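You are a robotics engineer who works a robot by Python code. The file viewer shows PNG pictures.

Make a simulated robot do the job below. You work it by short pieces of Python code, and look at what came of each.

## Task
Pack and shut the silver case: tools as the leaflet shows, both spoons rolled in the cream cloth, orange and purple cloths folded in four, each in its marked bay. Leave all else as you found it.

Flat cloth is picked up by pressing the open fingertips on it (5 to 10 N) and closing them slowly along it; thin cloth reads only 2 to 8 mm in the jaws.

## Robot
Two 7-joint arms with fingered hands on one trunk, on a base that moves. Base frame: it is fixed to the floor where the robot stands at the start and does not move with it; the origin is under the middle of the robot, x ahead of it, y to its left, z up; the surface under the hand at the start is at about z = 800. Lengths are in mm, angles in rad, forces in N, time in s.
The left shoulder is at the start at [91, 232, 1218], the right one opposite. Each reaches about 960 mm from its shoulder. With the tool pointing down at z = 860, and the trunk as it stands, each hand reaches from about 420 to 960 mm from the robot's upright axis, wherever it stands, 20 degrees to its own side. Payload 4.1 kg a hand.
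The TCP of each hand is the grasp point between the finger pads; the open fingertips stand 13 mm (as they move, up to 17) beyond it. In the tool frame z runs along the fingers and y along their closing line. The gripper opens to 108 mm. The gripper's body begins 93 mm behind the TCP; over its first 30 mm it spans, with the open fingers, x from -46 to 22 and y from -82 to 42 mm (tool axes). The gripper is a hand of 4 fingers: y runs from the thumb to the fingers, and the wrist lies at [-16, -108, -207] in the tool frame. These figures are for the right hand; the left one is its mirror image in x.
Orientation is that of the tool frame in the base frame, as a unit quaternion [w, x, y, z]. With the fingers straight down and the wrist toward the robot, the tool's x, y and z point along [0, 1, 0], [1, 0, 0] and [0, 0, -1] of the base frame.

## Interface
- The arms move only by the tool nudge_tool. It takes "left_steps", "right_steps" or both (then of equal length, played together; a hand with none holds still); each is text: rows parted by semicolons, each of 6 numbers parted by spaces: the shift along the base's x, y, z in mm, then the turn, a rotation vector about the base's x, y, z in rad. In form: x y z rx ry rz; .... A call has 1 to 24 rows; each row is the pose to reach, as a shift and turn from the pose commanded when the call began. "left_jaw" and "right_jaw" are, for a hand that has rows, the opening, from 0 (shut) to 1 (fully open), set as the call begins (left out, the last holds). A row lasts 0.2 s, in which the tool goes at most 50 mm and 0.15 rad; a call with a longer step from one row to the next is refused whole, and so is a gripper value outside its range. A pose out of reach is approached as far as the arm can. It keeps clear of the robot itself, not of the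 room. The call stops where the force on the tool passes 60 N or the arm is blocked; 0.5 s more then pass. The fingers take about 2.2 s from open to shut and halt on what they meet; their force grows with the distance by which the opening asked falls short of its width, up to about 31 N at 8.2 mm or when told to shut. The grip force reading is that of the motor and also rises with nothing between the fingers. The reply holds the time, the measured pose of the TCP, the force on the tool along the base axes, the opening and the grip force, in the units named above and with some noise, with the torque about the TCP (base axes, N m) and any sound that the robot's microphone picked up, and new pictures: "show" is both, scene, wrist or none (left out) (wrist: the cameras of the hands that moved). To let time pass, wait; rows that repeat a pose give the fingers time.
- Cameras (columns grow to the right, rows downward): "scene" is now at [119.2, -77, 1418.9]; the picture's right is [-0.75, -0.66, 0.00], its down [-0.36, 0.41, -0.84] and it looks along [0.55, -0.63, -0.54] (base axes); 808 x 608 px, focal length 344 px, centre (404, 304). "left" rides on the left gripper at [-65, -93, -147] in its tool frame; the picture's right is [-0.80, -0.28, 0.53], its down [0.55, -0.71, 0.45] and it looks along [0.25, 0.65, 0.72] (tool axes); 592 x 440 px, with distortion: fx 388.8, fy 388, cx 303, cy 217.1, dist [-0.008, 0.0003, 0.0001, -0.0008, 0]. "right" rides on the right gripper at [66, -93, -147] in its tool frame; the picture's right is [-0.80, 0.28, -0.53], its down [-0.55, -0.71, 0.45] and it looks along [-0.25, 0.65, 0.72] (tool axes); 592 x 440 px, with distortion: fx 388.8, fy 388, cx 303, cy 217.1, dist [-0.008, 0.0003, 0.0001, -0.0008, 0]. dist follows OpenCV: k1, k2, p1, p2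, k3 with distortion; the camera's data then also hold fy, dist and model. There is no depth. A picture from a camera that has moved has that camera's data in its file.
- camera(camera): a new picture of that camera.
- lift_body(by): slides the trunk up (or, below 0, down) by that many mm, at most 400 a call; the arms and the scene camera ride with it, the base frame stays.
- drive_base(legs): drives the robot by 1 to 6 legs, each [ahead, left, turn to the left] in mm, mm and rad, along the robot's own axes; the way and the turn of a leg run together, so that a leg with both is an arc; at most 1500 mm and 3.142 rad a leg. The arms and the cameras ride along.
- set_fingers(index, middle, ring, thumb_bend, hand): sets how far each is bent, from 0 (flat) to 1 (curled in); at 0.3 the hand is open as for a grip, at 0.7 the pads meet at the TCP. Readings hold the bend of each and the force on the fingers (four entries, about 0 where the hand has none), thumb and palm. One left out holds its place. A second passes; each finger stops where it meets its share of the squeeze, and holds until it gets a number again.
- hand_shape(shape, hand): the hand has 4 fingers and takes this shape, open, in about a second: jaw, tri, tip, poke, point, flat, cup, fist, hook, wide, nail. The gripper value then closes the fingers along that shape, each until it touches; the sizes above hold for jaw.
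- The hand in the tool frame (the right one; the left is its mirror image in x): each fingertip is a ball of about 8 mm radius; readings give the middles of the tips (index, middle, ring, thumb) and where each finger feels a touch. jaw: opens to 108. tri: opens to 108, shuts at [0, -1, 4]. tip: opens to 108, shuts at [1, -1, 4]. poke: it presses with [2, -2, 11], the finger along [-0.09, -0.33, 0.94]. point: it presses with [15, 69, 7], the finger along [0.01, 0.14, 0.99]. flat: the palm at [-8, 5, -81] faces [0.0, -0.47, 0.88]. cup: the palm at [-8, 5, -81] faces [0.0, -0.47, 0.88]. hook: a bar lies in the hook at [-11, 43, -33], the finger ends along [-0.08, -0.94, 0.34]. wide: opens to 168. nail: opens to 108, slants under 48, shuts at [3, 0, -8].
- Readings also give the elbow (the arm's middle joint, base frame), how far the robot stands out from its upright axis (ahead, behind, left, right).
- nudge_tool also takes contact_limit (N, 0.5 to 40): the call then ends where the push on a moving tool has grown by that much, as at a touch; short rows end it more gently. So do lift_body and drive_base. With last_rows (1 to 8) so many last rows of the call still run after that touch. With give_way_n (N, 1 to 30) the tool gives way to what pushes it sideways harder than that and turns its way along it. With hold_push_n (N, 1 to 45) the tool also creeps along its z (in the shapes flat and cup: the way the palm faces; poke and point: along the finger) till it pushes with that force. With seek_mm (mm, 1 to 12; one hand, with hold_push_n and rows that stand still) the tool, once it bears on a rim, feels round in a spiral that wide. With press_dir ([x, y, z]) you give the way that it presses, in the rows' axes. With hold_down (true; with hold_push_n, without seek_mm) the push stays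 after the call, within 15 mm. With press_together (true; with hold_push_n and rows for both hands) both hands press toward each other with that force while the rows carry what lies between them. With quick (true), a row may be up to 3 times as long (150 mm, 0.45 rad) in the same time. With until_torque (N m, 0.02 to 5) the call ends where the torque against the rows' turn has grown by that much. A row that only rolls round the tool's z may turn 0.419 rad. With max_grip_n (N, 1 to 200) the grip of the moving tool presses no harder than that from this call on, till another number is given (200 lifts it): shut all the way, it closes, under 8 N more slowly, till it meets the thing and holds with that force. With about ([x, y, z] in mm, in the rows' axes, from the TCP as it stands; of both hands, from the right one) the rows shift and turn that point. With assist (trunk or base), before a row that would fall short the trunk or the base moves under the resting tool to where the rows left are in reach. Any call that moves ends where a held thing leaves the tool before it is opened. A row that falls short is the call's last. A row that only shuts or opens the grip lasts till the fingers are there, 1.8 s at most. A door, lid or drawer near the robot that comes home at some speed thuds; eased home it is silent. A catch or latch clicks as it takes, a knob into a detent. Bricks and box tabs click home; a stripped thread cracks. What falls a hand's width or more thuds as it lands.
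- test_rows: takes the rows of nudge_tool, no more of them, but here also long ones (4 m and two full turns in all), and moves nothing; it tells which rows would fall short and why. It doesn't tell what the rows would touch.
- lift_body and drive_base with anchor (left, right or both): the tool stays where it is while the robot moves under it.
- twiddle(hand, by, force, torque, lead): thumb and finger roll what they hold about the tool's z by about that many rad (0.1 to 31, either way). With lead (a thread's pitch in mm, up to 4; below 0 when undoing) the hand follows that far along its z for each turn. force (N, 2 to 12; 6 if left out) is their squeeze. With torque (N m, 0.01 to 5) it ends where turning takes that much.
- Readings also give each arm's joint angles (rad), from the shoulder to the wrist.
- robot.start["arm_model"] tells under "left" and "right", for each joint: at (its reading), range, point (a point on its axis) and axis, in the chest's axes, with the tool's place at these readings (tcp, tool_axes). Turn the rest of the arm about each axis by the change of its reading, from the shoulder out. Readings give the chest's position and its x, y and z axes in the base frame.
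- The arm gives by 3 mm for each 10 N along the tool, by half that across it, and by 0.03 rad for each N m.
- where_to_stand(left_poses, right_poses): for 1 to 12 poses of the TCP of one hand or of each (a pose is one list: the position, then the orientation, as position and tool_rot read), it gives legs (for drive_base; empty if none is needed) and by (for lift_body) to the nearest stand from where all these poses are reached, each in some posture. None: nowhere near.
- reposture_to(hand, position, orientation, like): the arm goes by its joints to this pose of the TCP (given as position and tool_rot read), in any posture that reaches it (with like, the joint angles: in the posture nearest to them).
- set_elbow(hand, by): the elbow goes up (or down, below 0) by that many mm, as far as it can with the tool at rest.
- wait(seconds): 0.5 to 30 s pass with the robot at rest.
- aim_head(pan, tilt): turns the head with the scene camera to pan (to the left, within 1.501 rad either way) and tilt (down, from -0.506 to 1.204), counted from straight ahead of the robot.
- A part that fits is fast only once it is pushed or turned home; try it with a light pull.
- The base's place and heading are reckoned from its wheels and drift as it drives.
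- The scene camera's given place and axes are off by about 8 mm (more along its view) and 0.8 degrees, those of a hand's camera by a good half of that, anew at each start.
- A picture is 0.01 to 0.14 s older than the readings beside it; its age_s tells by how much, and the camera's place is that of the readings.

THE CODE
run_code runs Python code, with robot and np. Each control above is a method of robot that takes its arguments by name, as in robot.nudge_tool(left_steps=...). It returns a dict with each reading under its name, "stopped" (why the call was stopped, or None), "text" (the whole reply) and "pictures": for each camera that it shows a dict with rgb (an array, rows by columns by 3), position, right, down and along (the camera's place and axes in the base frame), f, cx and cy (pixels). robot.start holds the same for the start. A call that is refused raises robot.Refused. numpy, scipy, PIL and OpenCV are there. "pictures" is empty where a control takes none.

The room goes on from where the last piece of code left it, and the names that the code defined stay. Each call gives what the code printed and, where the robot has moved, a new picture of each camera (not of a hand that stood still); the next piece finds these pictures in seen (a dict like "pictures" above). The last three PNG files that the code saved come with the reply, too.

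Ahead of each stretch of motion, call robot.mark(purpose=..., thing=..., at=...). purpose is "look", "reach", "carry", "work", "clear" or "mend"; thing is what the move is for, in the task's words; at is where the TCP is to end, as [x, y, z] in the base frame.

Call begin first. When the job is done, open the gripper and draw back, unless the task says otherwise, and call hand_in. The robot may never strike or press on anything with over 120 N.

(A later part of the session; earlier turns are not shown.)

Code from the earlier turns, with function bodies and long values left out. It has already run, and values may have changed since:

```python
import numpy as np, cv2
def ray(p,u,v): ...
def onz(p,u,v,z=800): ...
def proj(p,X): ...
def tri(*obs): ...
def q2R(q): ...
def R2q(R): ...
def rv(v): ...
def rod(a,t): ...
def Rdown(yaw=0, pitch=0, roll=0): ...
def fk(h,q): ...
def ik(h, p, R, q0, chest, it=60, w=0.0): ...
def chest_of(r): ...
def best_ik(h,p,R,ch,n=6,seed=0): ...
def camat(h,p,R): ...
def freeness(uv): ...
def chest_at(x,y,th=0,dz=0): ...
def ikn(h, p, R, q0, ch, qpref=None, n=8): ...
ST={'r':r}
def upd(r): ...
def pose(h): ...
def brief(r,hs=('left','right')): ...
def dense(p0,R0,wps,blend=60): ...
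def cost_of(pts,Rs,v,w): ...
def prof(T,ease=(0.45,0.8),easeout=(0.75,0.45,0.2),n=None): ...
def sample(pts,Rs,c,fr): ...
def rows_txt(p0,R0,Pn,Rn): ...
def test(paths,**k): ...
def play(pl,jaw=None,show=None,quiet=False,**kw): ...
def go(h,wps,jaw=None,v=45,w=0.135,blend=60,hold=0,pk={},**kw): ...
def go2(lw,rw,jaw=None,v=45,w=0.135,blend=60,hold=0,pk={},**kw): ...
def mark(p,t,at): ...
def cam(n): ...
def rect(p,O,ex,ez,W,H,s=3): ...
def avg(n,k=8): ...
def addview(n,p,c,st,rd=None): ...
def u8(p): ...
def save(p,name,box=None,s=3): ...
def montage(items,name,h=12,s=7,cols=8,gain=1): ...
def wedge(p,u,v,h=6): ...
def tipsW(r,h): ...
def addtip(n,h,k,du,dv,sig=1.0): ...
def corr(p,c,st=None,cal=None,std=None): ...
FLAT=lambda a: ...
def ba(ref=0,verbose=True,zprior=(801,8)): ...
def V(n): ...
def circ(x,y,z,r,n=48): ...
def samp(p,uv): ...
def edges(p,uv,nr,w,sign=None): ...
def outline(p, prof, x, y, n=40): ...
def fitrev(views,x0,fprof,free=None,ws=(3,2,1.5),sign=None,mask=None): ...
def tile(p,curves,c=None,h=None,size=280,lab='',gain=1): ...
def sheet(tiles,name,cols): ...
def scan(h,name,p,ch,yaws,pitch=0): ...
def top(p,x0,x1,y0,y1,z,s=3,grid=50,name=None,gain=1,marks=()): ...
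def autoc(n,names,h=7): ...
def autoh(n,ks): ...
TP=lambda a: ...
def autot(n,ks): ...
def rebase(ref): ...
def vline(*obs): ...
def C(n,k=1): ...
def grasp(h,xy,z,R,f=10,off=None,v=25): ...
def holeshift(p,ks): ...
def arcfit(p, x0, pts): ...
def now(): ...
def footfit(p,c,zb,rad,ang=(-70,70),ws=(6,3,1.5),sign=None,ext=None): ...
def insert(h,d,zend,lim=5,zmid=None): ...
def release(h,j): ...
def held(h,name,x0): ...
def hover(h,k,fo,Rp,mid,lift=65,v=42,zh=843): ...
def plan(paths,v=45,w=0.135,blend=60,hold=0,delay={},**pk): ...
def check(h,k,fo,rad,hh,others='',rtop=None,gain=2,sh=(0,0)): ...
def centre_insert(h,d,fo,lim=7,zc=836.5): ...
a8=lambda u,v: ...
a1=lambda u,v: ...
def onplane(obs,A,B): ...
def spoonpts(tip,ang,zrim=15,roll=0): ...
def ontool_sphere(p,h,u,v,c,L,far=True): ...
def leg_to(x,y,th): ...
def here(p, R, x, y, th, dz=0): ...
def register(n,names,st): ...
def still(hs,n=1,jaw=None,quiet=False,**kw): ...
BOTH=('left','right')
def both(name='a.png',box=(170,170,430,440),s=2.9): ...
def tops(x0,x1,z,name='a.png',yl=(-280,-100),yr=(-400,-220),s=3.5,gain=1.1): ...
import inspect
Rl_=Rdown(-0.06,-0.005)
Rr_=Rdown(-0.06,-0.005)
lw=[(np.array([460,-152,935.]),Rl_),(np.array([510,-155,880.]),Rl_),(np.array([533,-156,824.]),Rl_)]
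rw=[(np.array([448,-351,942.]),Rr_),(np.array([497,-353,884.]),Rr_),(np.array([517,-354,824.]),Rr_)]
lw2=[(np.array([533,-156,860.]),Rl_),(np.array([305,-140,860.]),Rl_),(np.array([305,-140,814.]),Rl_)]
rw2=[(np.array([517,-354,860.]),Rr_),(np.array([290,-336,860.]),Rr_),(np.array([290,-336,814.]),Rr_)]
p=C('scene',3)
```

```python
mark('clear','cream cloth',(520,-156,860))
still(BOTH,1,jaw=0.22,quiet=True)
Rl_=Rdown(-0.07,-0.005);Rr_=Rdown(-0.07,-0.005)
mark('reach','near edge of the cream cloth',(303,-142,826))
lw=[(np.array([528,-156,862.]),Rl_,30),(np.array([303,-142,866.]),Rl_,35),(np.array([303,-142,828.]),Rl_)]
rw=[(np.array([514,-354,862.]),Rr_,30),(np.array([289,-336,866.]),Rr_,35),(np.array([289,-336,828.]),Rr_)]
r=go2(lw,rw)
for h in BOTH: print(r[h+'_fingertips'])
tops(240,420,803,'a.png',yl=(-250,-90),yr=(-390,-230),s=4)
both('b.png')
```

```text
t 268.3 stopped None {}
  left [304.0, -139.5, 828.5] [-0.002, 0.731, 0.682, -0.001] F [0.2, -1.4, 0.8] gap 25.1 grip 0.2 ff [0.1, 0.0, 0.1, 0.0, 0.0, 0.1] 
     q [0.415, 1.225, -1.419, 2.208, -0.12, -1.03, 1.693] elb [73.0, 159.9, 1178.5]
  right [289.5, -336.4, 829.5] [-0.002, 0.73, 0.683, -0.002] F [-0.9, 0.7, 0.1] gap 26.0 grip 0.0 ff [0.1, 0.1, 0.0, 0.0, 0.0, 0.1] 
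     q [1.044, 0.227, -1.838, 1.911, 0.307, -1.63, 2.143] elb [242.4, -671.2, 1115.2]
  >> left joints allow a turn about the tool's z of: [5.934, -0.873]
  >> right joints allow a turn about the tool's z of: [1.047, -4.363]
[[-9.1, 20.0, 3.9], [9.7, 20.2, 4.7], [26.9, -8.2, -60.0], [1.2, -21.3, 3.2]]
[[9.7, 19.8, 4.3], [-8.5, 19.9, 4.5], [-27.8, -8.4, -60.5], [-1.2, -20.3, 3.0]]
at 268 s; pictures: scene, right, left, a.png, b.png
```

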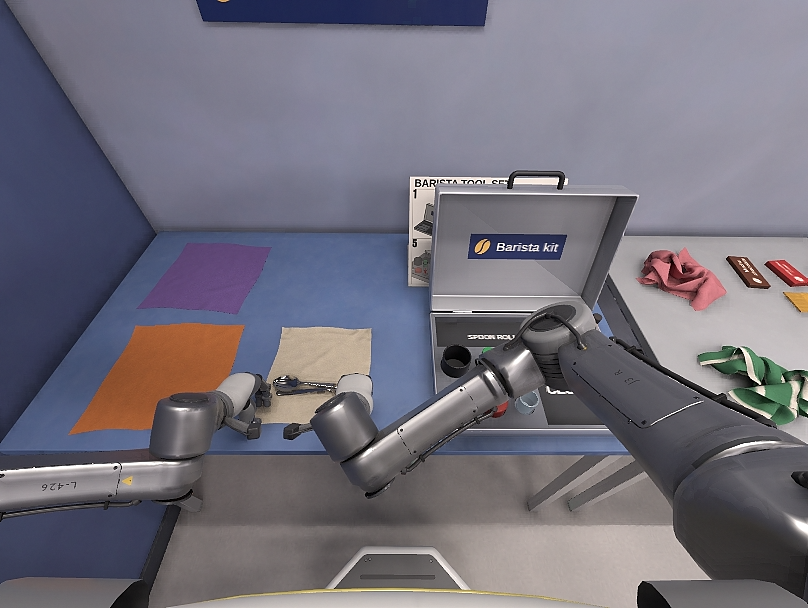

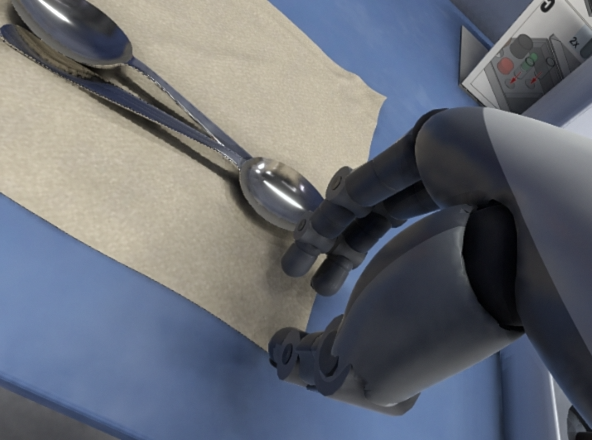

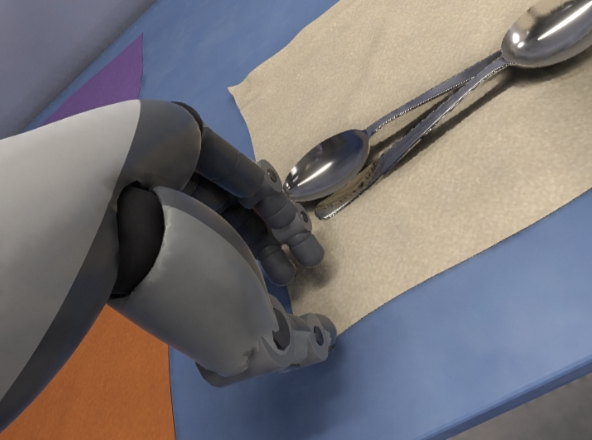

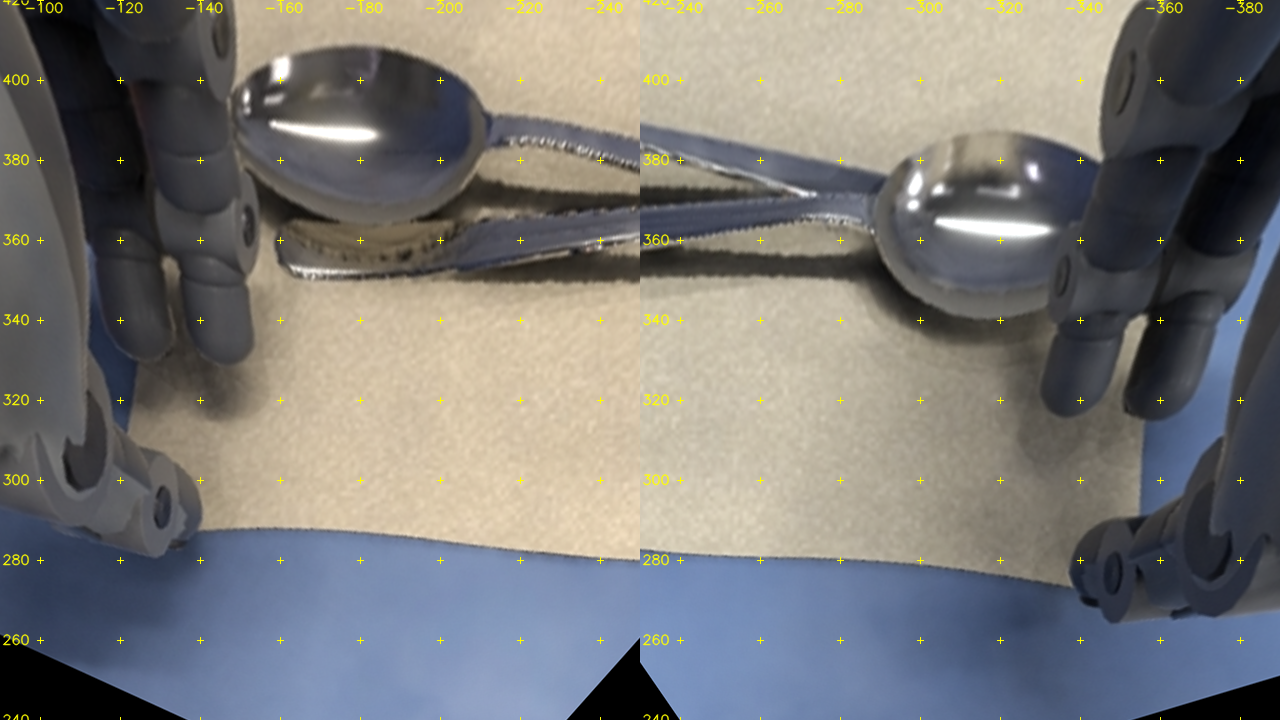

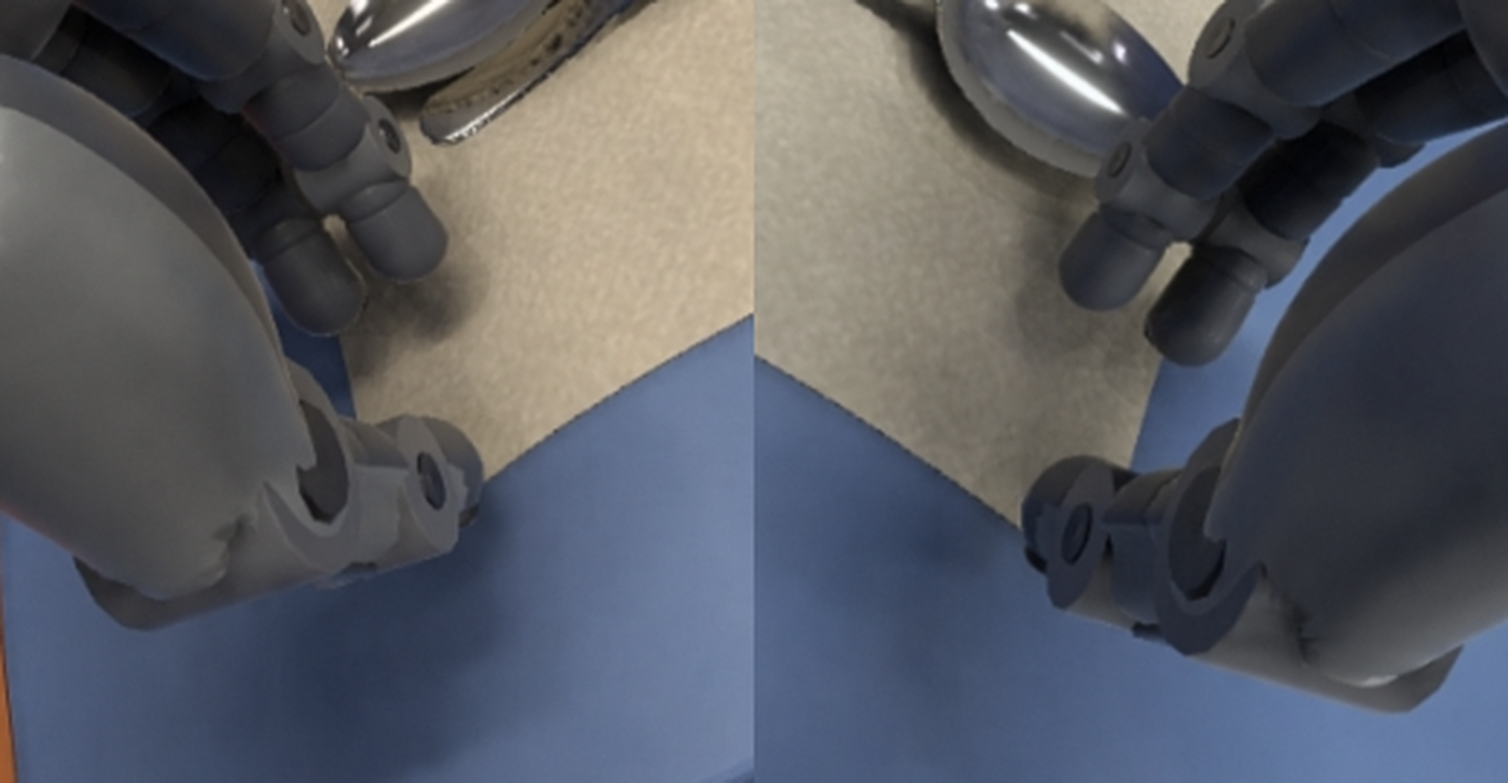

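```python
Rl_=Rdown(-0.07,0.055);Rr_=Rdown(-0.07,0.055)
mark('reach','near edge of the cream cloth',(306,-141,814))
r=go2([(np.array([306,-141.5,818.5]),Rl_)],[(np.array([292,-335.5,818.5]),Rr_)],quiet=True)
r=still(BOTH,3,hold_push_n=6)
r=still(BOTH,4,jaw=0,hold_push_n=4)
both('b.png')
tops(240,420,803,'a.png',yl=(-250,-90),yr=(-390,-230),s=4)
```

```text
t 270.4 stopped None {}
  left [306.0, -142.3, 814.4] [0.018, 0.732, 0.681, 0.017] F [-0.4, 1.8, 6.7] gap 25.8 grip 0.0 ff [0.0, 0.0, 0.0, 0.1, 7.2, 0.1] 
     q [0.365, 1.189, -1.401, 2.15, -0.227, -1.011, 1.73] elb [65.0, 158.7, 1165.5]
  right [291.6, -335.1, 814.3] [0.018, 0.732, 0.68, 0.019] F [-1.0, -1.8, 6.2] gap 26.2 grip 0.1 ff [0.0, 0.0, 0.0, 0.0, 6.0, 0.1] 
     q [1.016, 0.204, -1.881, 1.855, 0.225, -1.63, 2.173] elb [238.7, -664.9, 1105.3]
  >> left joints allow a turn about the tool's z of: [5.76, -0.698]
  >> right joints allow a turn about the tool's z of: [1.047, -4.363]
   tips [[-9.1, 20.0, 3.9], [9.7, 20.2, 4.7], [26.9, -8.2, -60.0], [1.3, -19.6, 2.9]]
   tips [[9.7, 19.8, 4.3], [-8.5, 19.9, 4.5], [-27.8, -8.4, -60.5], [-1.2, -20.3, 3.0]]
t 272.7 stopped None {}
  left [306.2, -143.8, 813.2] [0.019, 0.732, 0.681, 0.017] F [-0.6, 0.3, 0.5] gap 0.0 grip 31.1 ff [0.0, 0.0, 0.0, 0.0, 0.0, 0.0] 
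     q [0.361, 1.187, -1.401, 2.15, -0.232, -1.012, 1.731] elb [64.6, 156.9, 1160.9]
  right [292.6, -334.8, 812.4] [0.018, 0.733, 0.68, 0.02] F [0.2, 0.5, 0.2] gap 0.0 grip 30.7 ff [0.1, 0.1, 0.0, 0.0, 0.1, 0.0] 
     q [1.014, 0.204, -1.88, 1.855, 0.225, -1.63, 2.171] elb [233.9, -668.1, 1102.6]
  >> left joints allow a turn about the tool's z of: [5.76, -0.698]
  >> right joints allow a turn about the tool's z of: [1.047, -4.363]
   tips [[-11.8, 4.3, 5.0], [12.3, -17.7, -7.5], [27.3, -7.3, -63.5], [-3.5, 3.4, 1.1]]
   tips [[10.9, 4.4, 4.7], [-10.0, -6.8, -0.1], [-26.6, -8.0, -63.6], [2.1, -1.7, 3.6]]
at 274 s; pictures: scene, right, left, b.png, a.png
```

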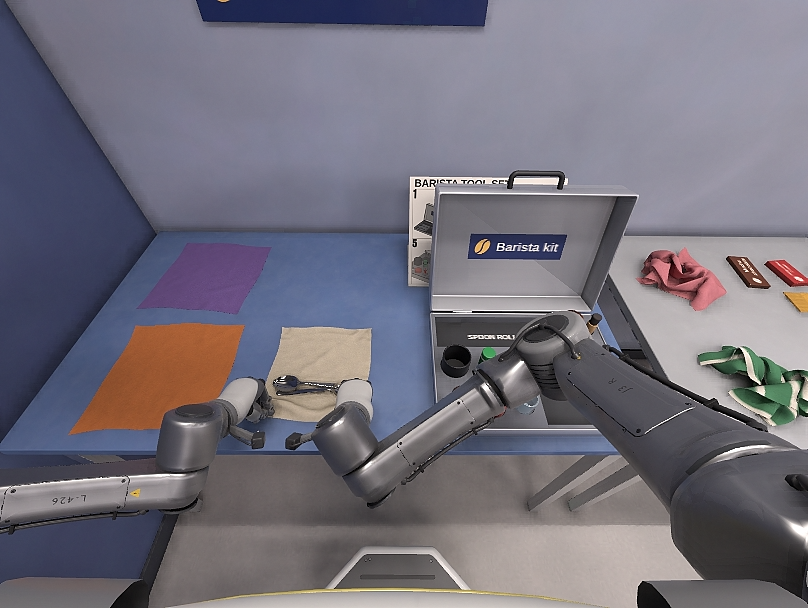

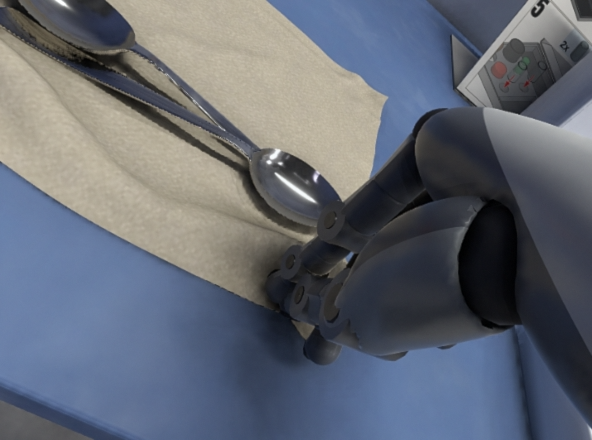

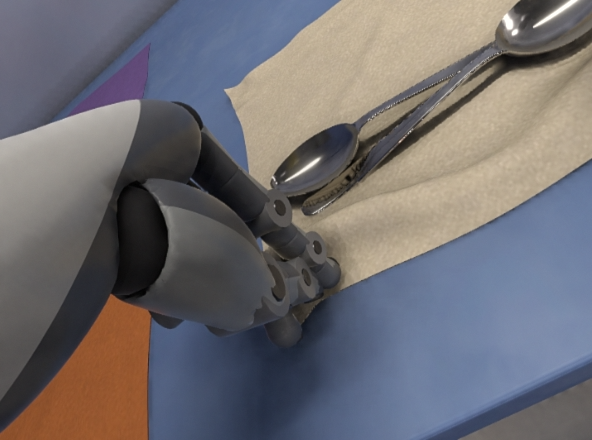

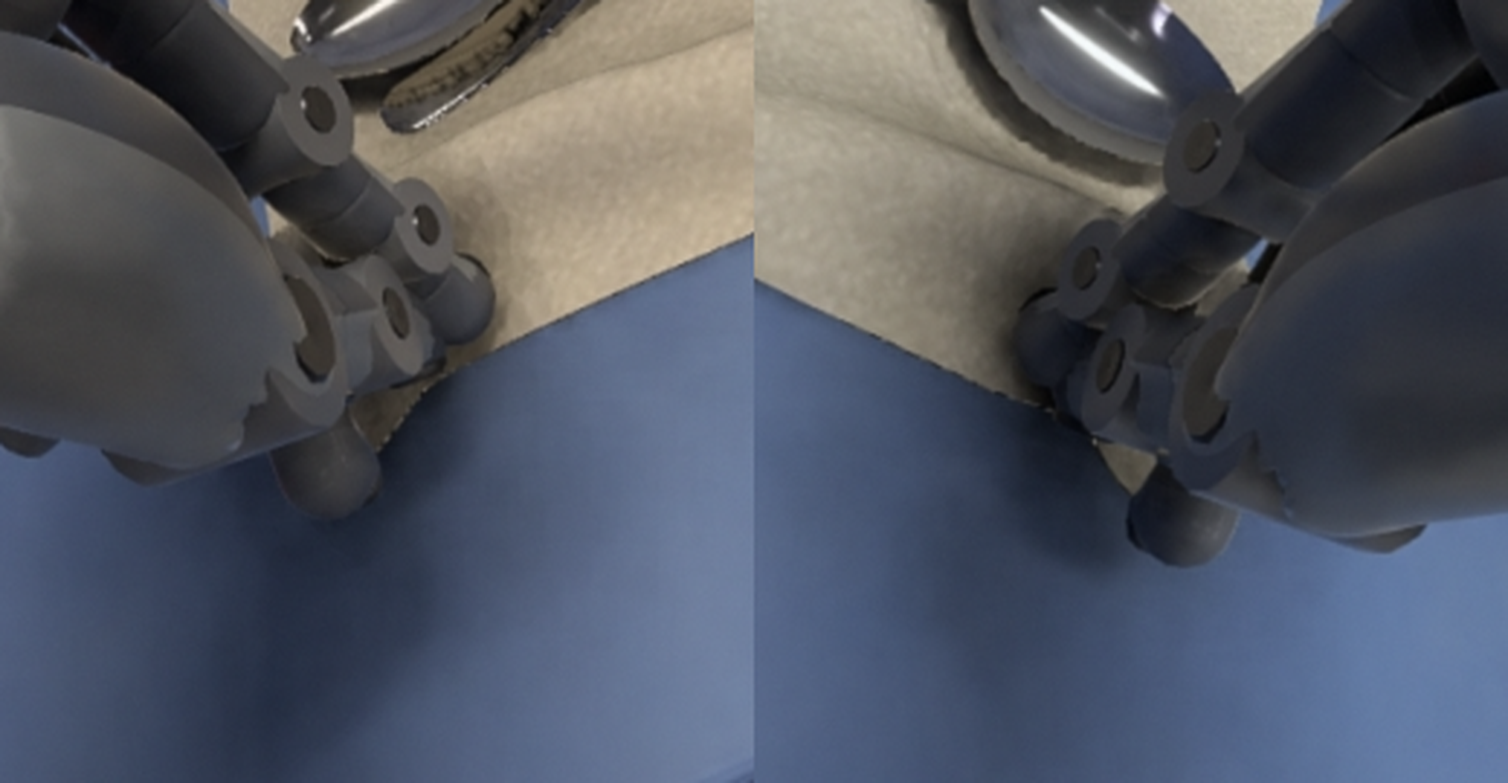

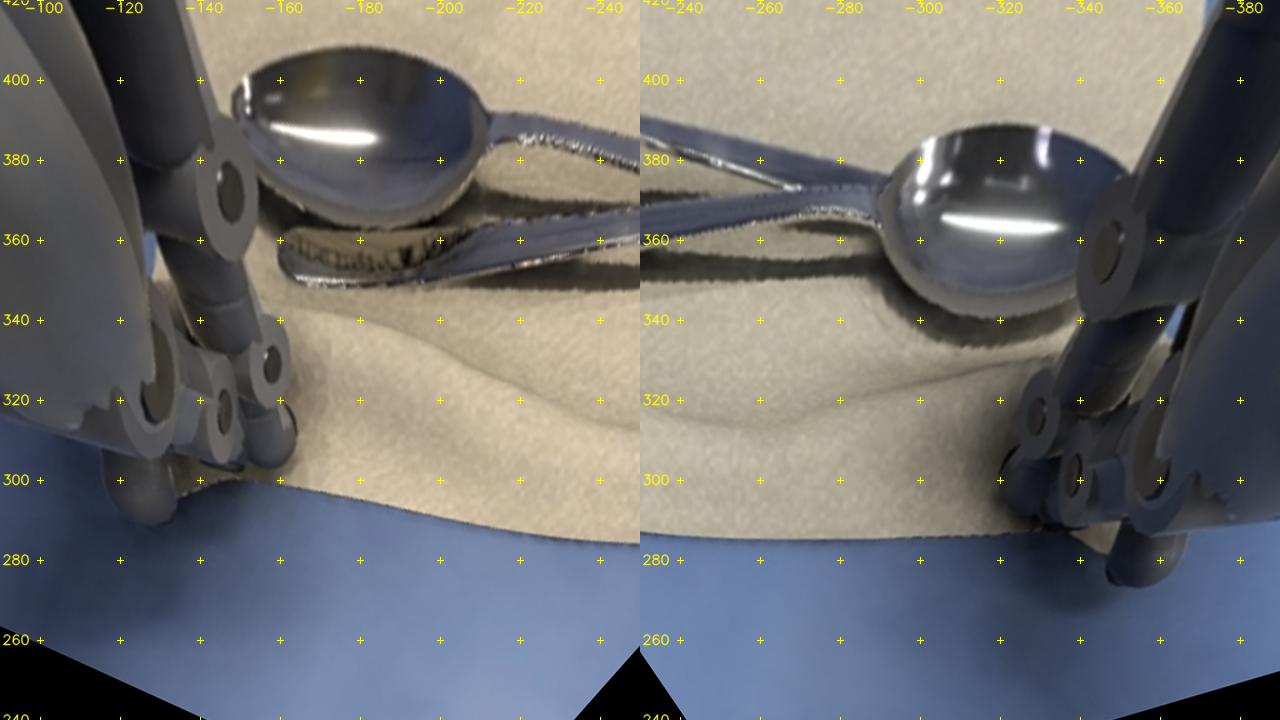

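```python
mark('work','cream cloth: lift the near edge',(308,-143,826))
Rl_=Rdown(-0.07,0.0);Rr_=Rdown(-0.07,0.0)
r=go2([(np.array([307,-143,826]),Rl_)],[(np.array([293,-335.5,826]),Rr_)],v=20)
for h in BOTH: print(r[h+'_fingertips'])
both('b.png')
tops(240,420,803,'a.png',yl=(-250,-90),yr=(-390,-230),s=4)
```

```text
t 274.7 stopped None {}
  left [307.6, -141.6, 824.9] [0.002, 0.731, 0.682, -0.001] F [0.4, 0.2, 0.8] gap 0.0 grip 31.2 ff [0.1, 0.0, 0.0, 0.0, 0.1, 0.0] 
     q [0.403, 1.215, -1.403, 2.196, -0.129, -1.023, 1.691] elb [71.4, 164.5, 1172.4]
  right [292.3, -335.6, 826.8] [0.001, 0.73, 0.684, 0.001] F [0.0, 0.8, -0.6] gap 0.0 grip 30.6 ff [0.0, 0.0, 0.0, 0.0, 0.1, 0.0] 
     q [1.031, 0.225, -1.836, 1.897, 0.288, -1.63, 2.131] elb [240.6, -671.8, 1113.0]
  >> left joints allow a turn about the tool's z of: [5.934, -0.698]
  >> right joints allow a turn about the tool's z of: [1.047, -4.363]
[[-11.0, 7.6, 5.2], [10.4, -2.7, -0.1], [26.9, -6.4, -65.4], [-1.5, 0.3, 1.9]]
[[11.4, 6.1, 4.8], [-9.8, -5.5, 0.1], [-27.0, -7.9, -66.6], [2.6, -2.0, 2.0]]
at 276 s; pictures: scene, right, left, b.png, a.png
```

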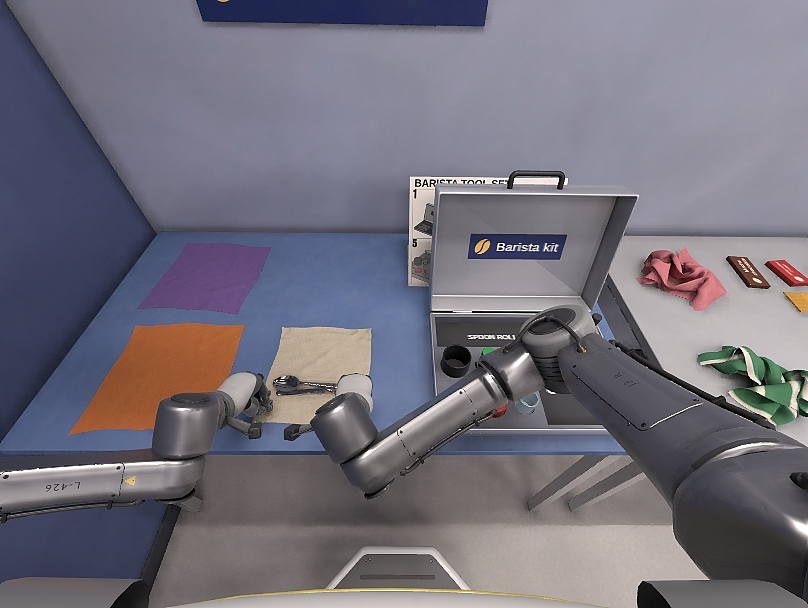

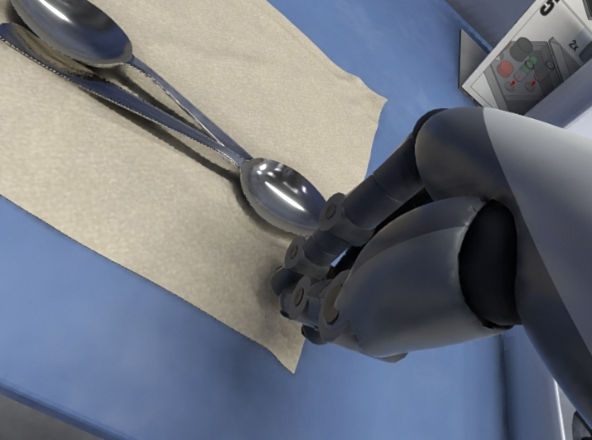

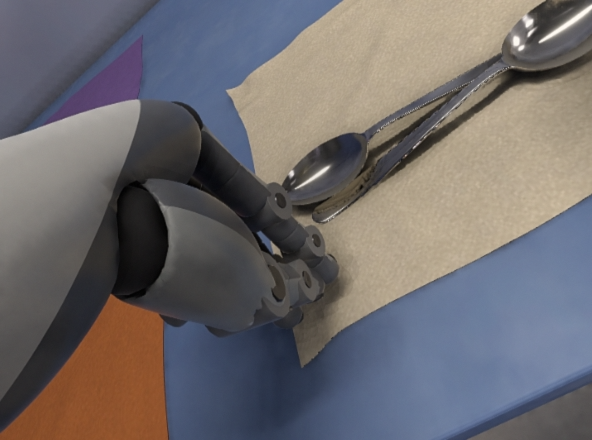

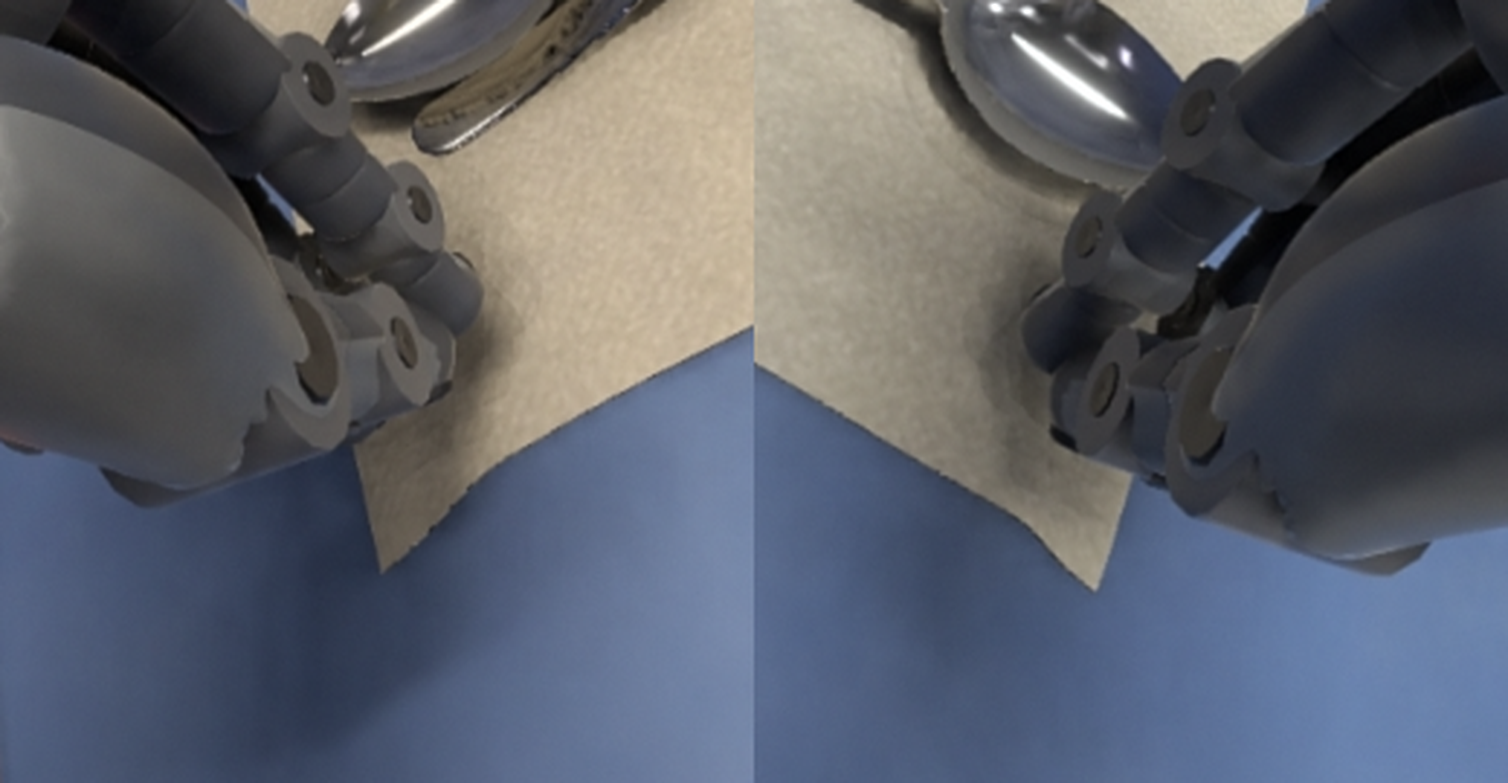

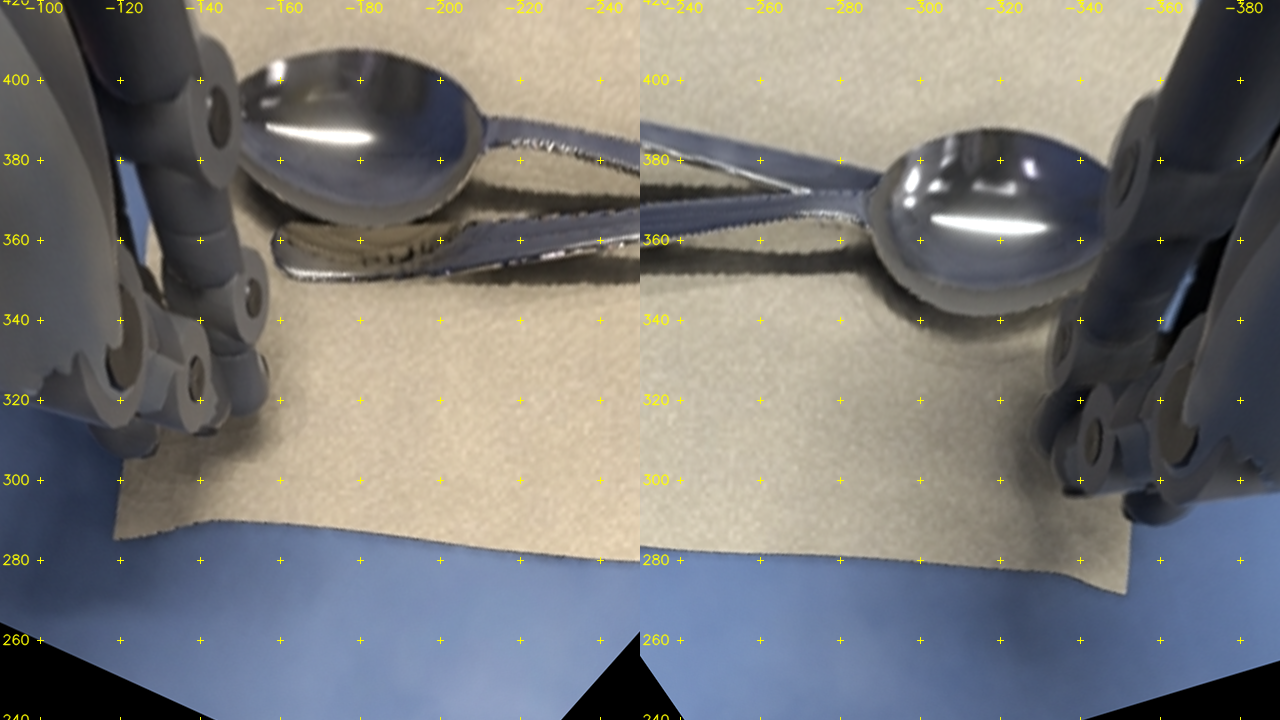

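```python
mark('mend','near edge of the cream cloth',(310,-142,813))
Rl_=Rdown(-0.07,-0.05);Rr_=Rdown(-0.07,-0.05)
r=go2([(np.array([309.5,-143,820]),Rl_)],[(np.array([295.5,-332,820]),Rr_)],jaw=(0.22,0.22),hold=1,quiet=True)
r=still(BOTH,3,hold_push_n=6)
for h in BOTH: print(r[h+'_wrist_torque'])
print(r['text'])
both('b.png')
```

```text
t 277.8 stopped None {}
  left [309.6, -142.9, 814.9] [-0.017, 0.732, 0.681, -0.016] F [0.1, 0.0, -0.3] gap 22.3 grip 0.0 ff [0.0, 0.0, 0.0, 0.0, 0.0, 0.0] 
     q [0.433, 1.194, -1.415, 2.171, -0.049, -1.023, 1.655] elb [78.4, 157.4, 1173.3]
  right [294.4, -332.4, 814.0] [-0.017, 0.732, 0.681, -0.017] F [0.7, -0.3, 1.5] gap 23.1 grip 0.1 ff [0.0, 0.0, 0.1, 0.0, 0.0, 0.0] 
     q [1.018, 0.216, -1.815, 1.848, 0.33, -1.583, 2.103] elb [241.0, -668.5, 1109.1]
  >> left joints allow a turn about the tool's z of: [5.934, -0.698]
  >> right joints allow a turn about the tool's z of: [1.047, -4.189]
   tips [[-8.6, 19.4, 3.5], [9.6, 20.2, 3.8], [26.8, -8.2, -59.4], [1.0, -19.9, 2.7]]
   tips [[9.7, 18.6, 3.9], [-9.3, 19.3, 3.9], [-27.7, -7.9, -60.7], [-1.1, -20.4, 4.1]]
[0.0, -0.03, -0.01]
[0.0, -0.02, 0.0]
time: 277.8
left_position: [309.6, -142.9, 814.9]
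left_tool_rot: [-0.017, 0.732, 0.681, -0.016]
left_wrist_force: [0.1, 0.0, -0.3]
left_mean force: [-0.03, -0.04, -0.05]
left_wrist_torque: [0.0, -0.03, -0.01]
left_finger_gap: 22.3
left_grip_force: 0.0
left_shape: tri
left_bend: [0.61, 0.61, 0.95, 0.62]
left_finger forces: [0.0, 0.0, 0.0, 0.0, 0.0, 0.0]
left_fingertips: [[-8.6, 19.4, 3.5], [9.6, 20.2, 3.8], [26.8, -8.2, -59.4], [1.0, -19.9, 2.7]]
left_joint angles: [0.433, 1.194, -1.415, 2.171, -0.049, -1.023, 1.655]
left_elbow: [78.4, 157.4, 1173.3]
right_position: [294.4, -332.4, 814.0]
right_tool_rot: [-0.017, 0.732, 0.681, -0.017]
right_wrist_force: [0.7, -0.3, 1.5]
right_mean force: [0.39, 0.23, 0.23]
right_wrist_torque: [0.0, -0.02, 0.0]
right_finger_gap: 23.1
right_grip_force: 0.1
right_shape: tri
right_bend: [0.61, 0.61, 0.95, 0.62]
right_finger forces: [0.0, 0.0, 0.1, 0.0, 0.0, 0.0]
right_fingertips: [[9.7, 18.6, 3.9], [-9.3, 19.3, 3.9], [-27.7, -7.9, -60.7], [-1.1, -20.4, 4.1]]
right_joint angles: [1.018, 0.216, -1.815, 1.848, 0.33, -1.583, 2.103]
right_elbow: [241.0, -668.5, 1109.1]
left joints allow a turn about the tool's z of: [5.934, -0.698]
right joints allow a turn about the tool's z of: [1.047, -4.189]
trunk travel left (down, up): [-820.0, 120.0]
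robot x, y, heading: [-149.7, -402.9, -0.072]
stands out: [505.0, 289.0, 649.0, 316.0]
chest position: [-149.4, -402.4, 1313.1]
chest axes: [[0.9976, -0.0685, -0.003], [0.0685, 0.9976, -0.0017], [0.0032, 0.0015, 1.0]]
head pan, tilt: [0.002, 0.852]
at 278 s; pictures: scene, right, left, b.png
```

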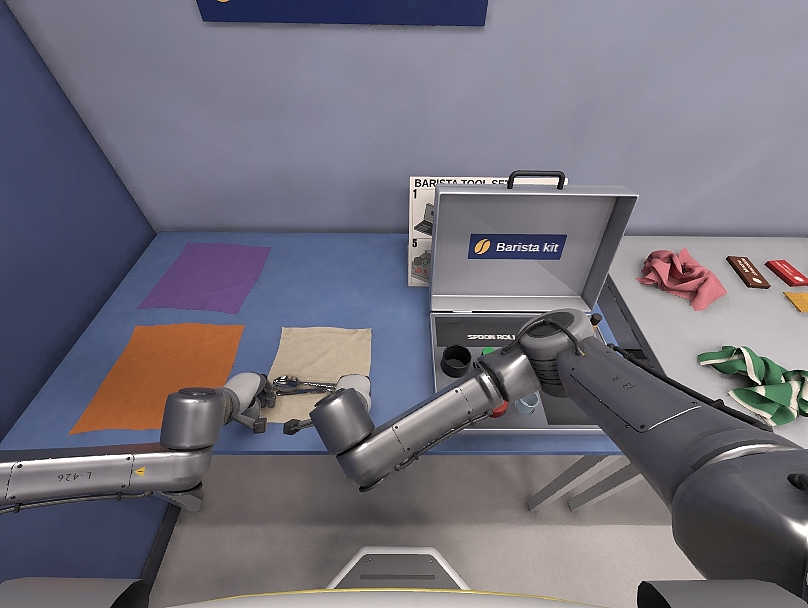

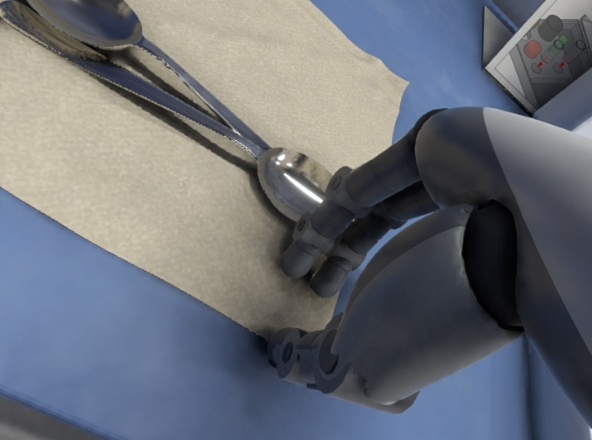

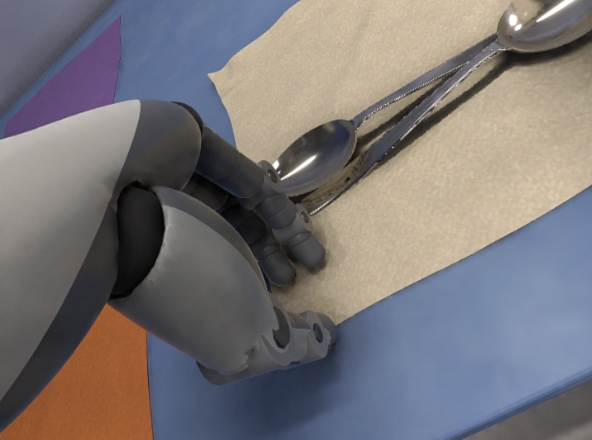

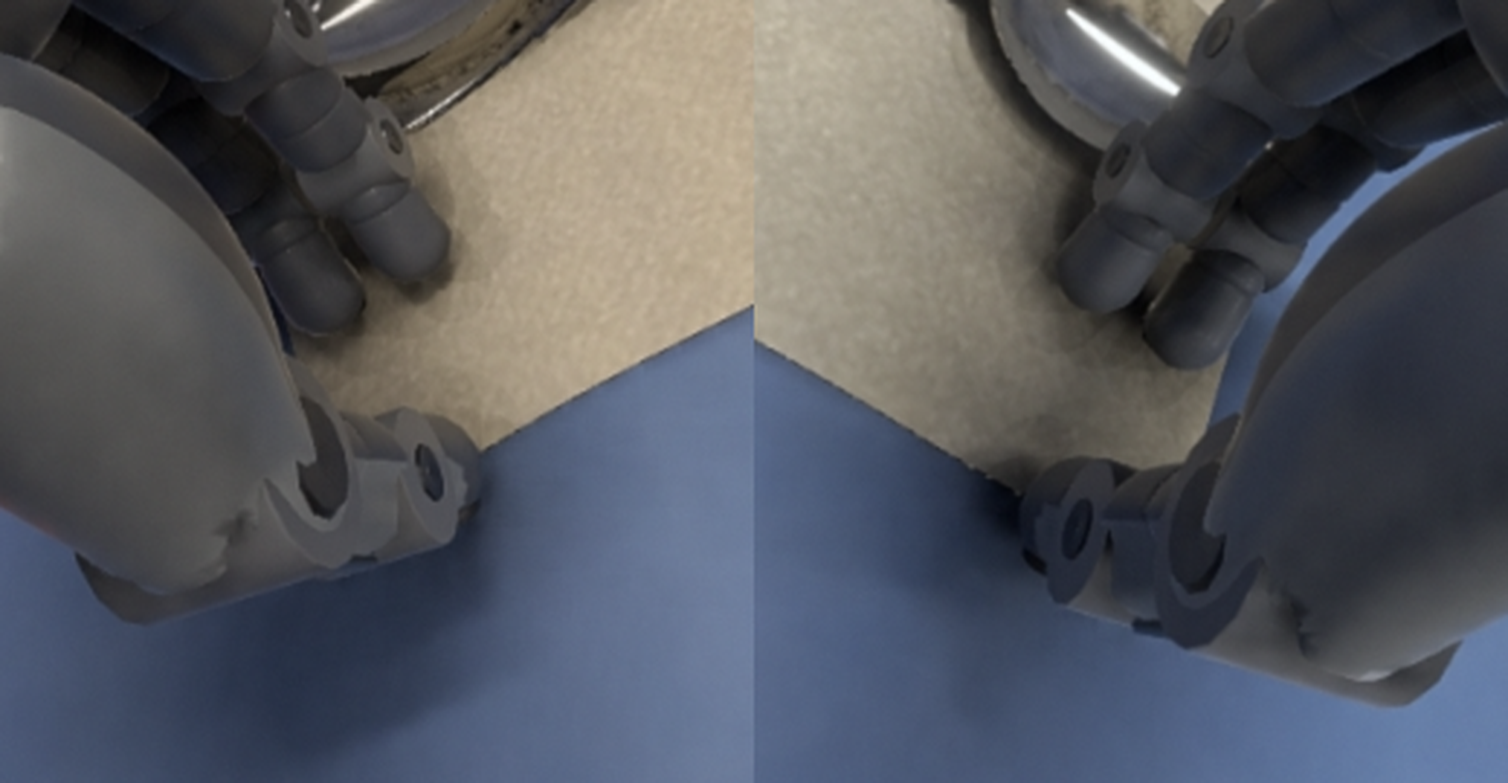

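```python
r=still(BOTH,3,hold_push_n=7)
for h in BOTH: print(r[h+'_wrist_torque'],r.get(h+'_mean force'))
both('b.png')
```

```text
t 278.7 stopped None {}
  left [309.9, -143.2, 814.0] [-0.015, 0.732, 0.681, -0.014] F [0.2, 0.0, 5.3] gap 22.8 grip 0.0 ff [0.1, 0.0, 0.0, 0.1, 0.1, 0.0] 
     q [0.428, 1.192, -1.412, 2.164, -0.061, -1.016, 1.66] elb [81.1, 154.3, 1169.0]
  right [294.9, -331.0, 813.6] [-0.017, 0.733, 0.68, -0.015] F [0.9, 1.2, 7.9] gap 22.3 grip 0.1 ff [0.8, 0.1, 0.1, 0.0, 0.0, 0.0] 
     q [1.016, 0.216, -1.813, 1.847, 0.326, -1.578, 2.103] elb [239.8, -669.1, 1108.6]
  >> left joints allow a turn about the tool's z of: [5.934, -0.698]
  >> right joints allow a turn about the tool's z of: [1.047, -4.189]
   tips [[-9.5, 18.9, 3.7], [9.6, 20.2, 3.8], [26.8, -8.2, -59.4], [1.0, -19.9, 2.7]]
   tips [[9.3, 18.8, 4.2], [-9.3, 19.3, 3.9], [-27.7, -7.9, -60.7], [-1.1, -20.4, 4.1]]
[-0.09, -0.09, 0.04] [0.98, 0.1, 4.53]
[0.07, -0.14, -0.03] [1.16, 0.22, 5.38]
at 279 s; pictures: scene, b.png
```

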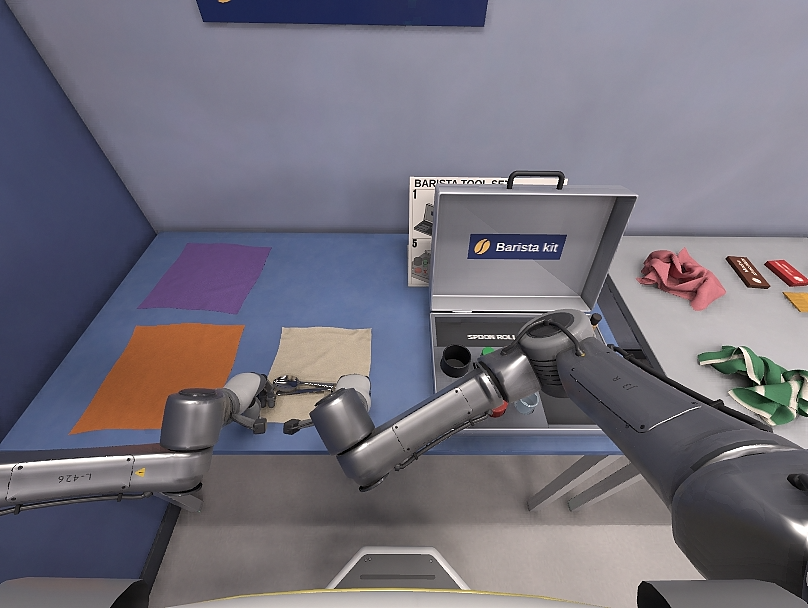

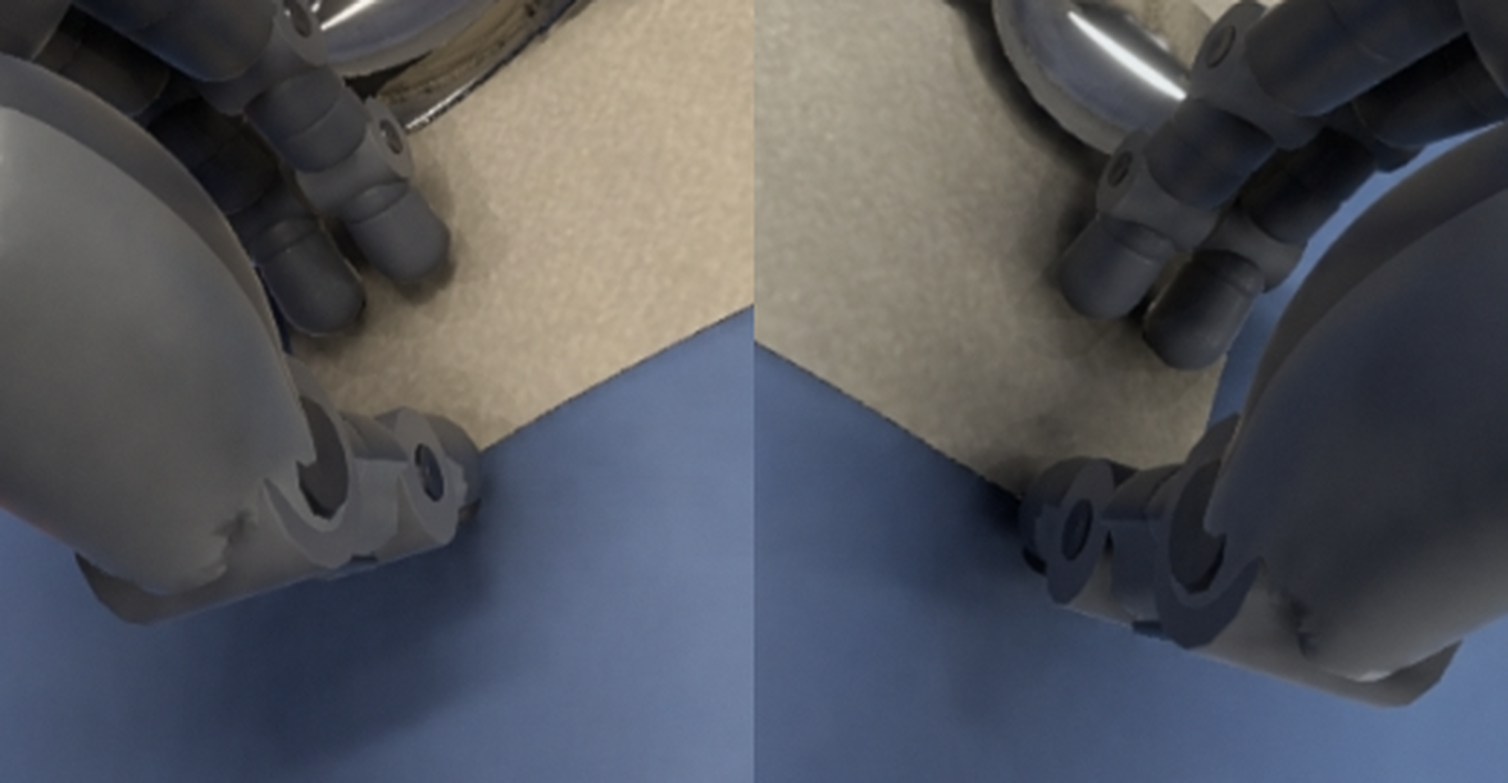

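```python
r=still(BOTH,4,jaw=0,hold_push_n=5)
both('b.png')
tops(240,420,803,'a.png',yl=(-250,-90),yr=(-390,-230),s=4)
```

```text
t 280.4 stopped None {}
  left [309.6, -143.0, 814.1] [-0.016, 0.732, 0.681, -0.014] F [-0.2, -0.4, 6.0] gap 0.1 grip 30.5 ff [0.1, 0.1, 0.0, 0.1, 0.2, 0.1] 
     q [0.429, 1.192, -1.414, 2.168, -0.054, -1.019, 1.656] elb [84.4, 156.1, 1170.1]
  right [293.2, -332.6, 812.8] [-0.017, 0.732, 0.681, -0.019] F [0.7, -0.3, 3.6] gap 0.0 grip 30.6 ff [0.0, 0.1, 0.0, 0.1, 0.1, 0.1] 
     q [1.016, 0.216, -1.812, 1.845, 0.333, -1.578, 2.1] elb [239.8, -669.1, 1108.6]
  >> left joints allow a turn about the tool's z of: [5.934, -0.698]
  >> right joints allow a turn about the tool's z of: [1.047, -4.189]
   tips [[-10.6, 2.5, 5.3], [10.1, 2.1, 5.6], [26.8, -8.2, -59.4], [-1.1, -7.4, 4.5]]
   tips [[11.5, 1.9, 4.2], [-7.5, 0.7, 3.7], [-26.7, -7.5, -61.4], [1.7, -4.1, 3.3]]
at 281 s; pictures: scene, right, left, b.png, a.png
```

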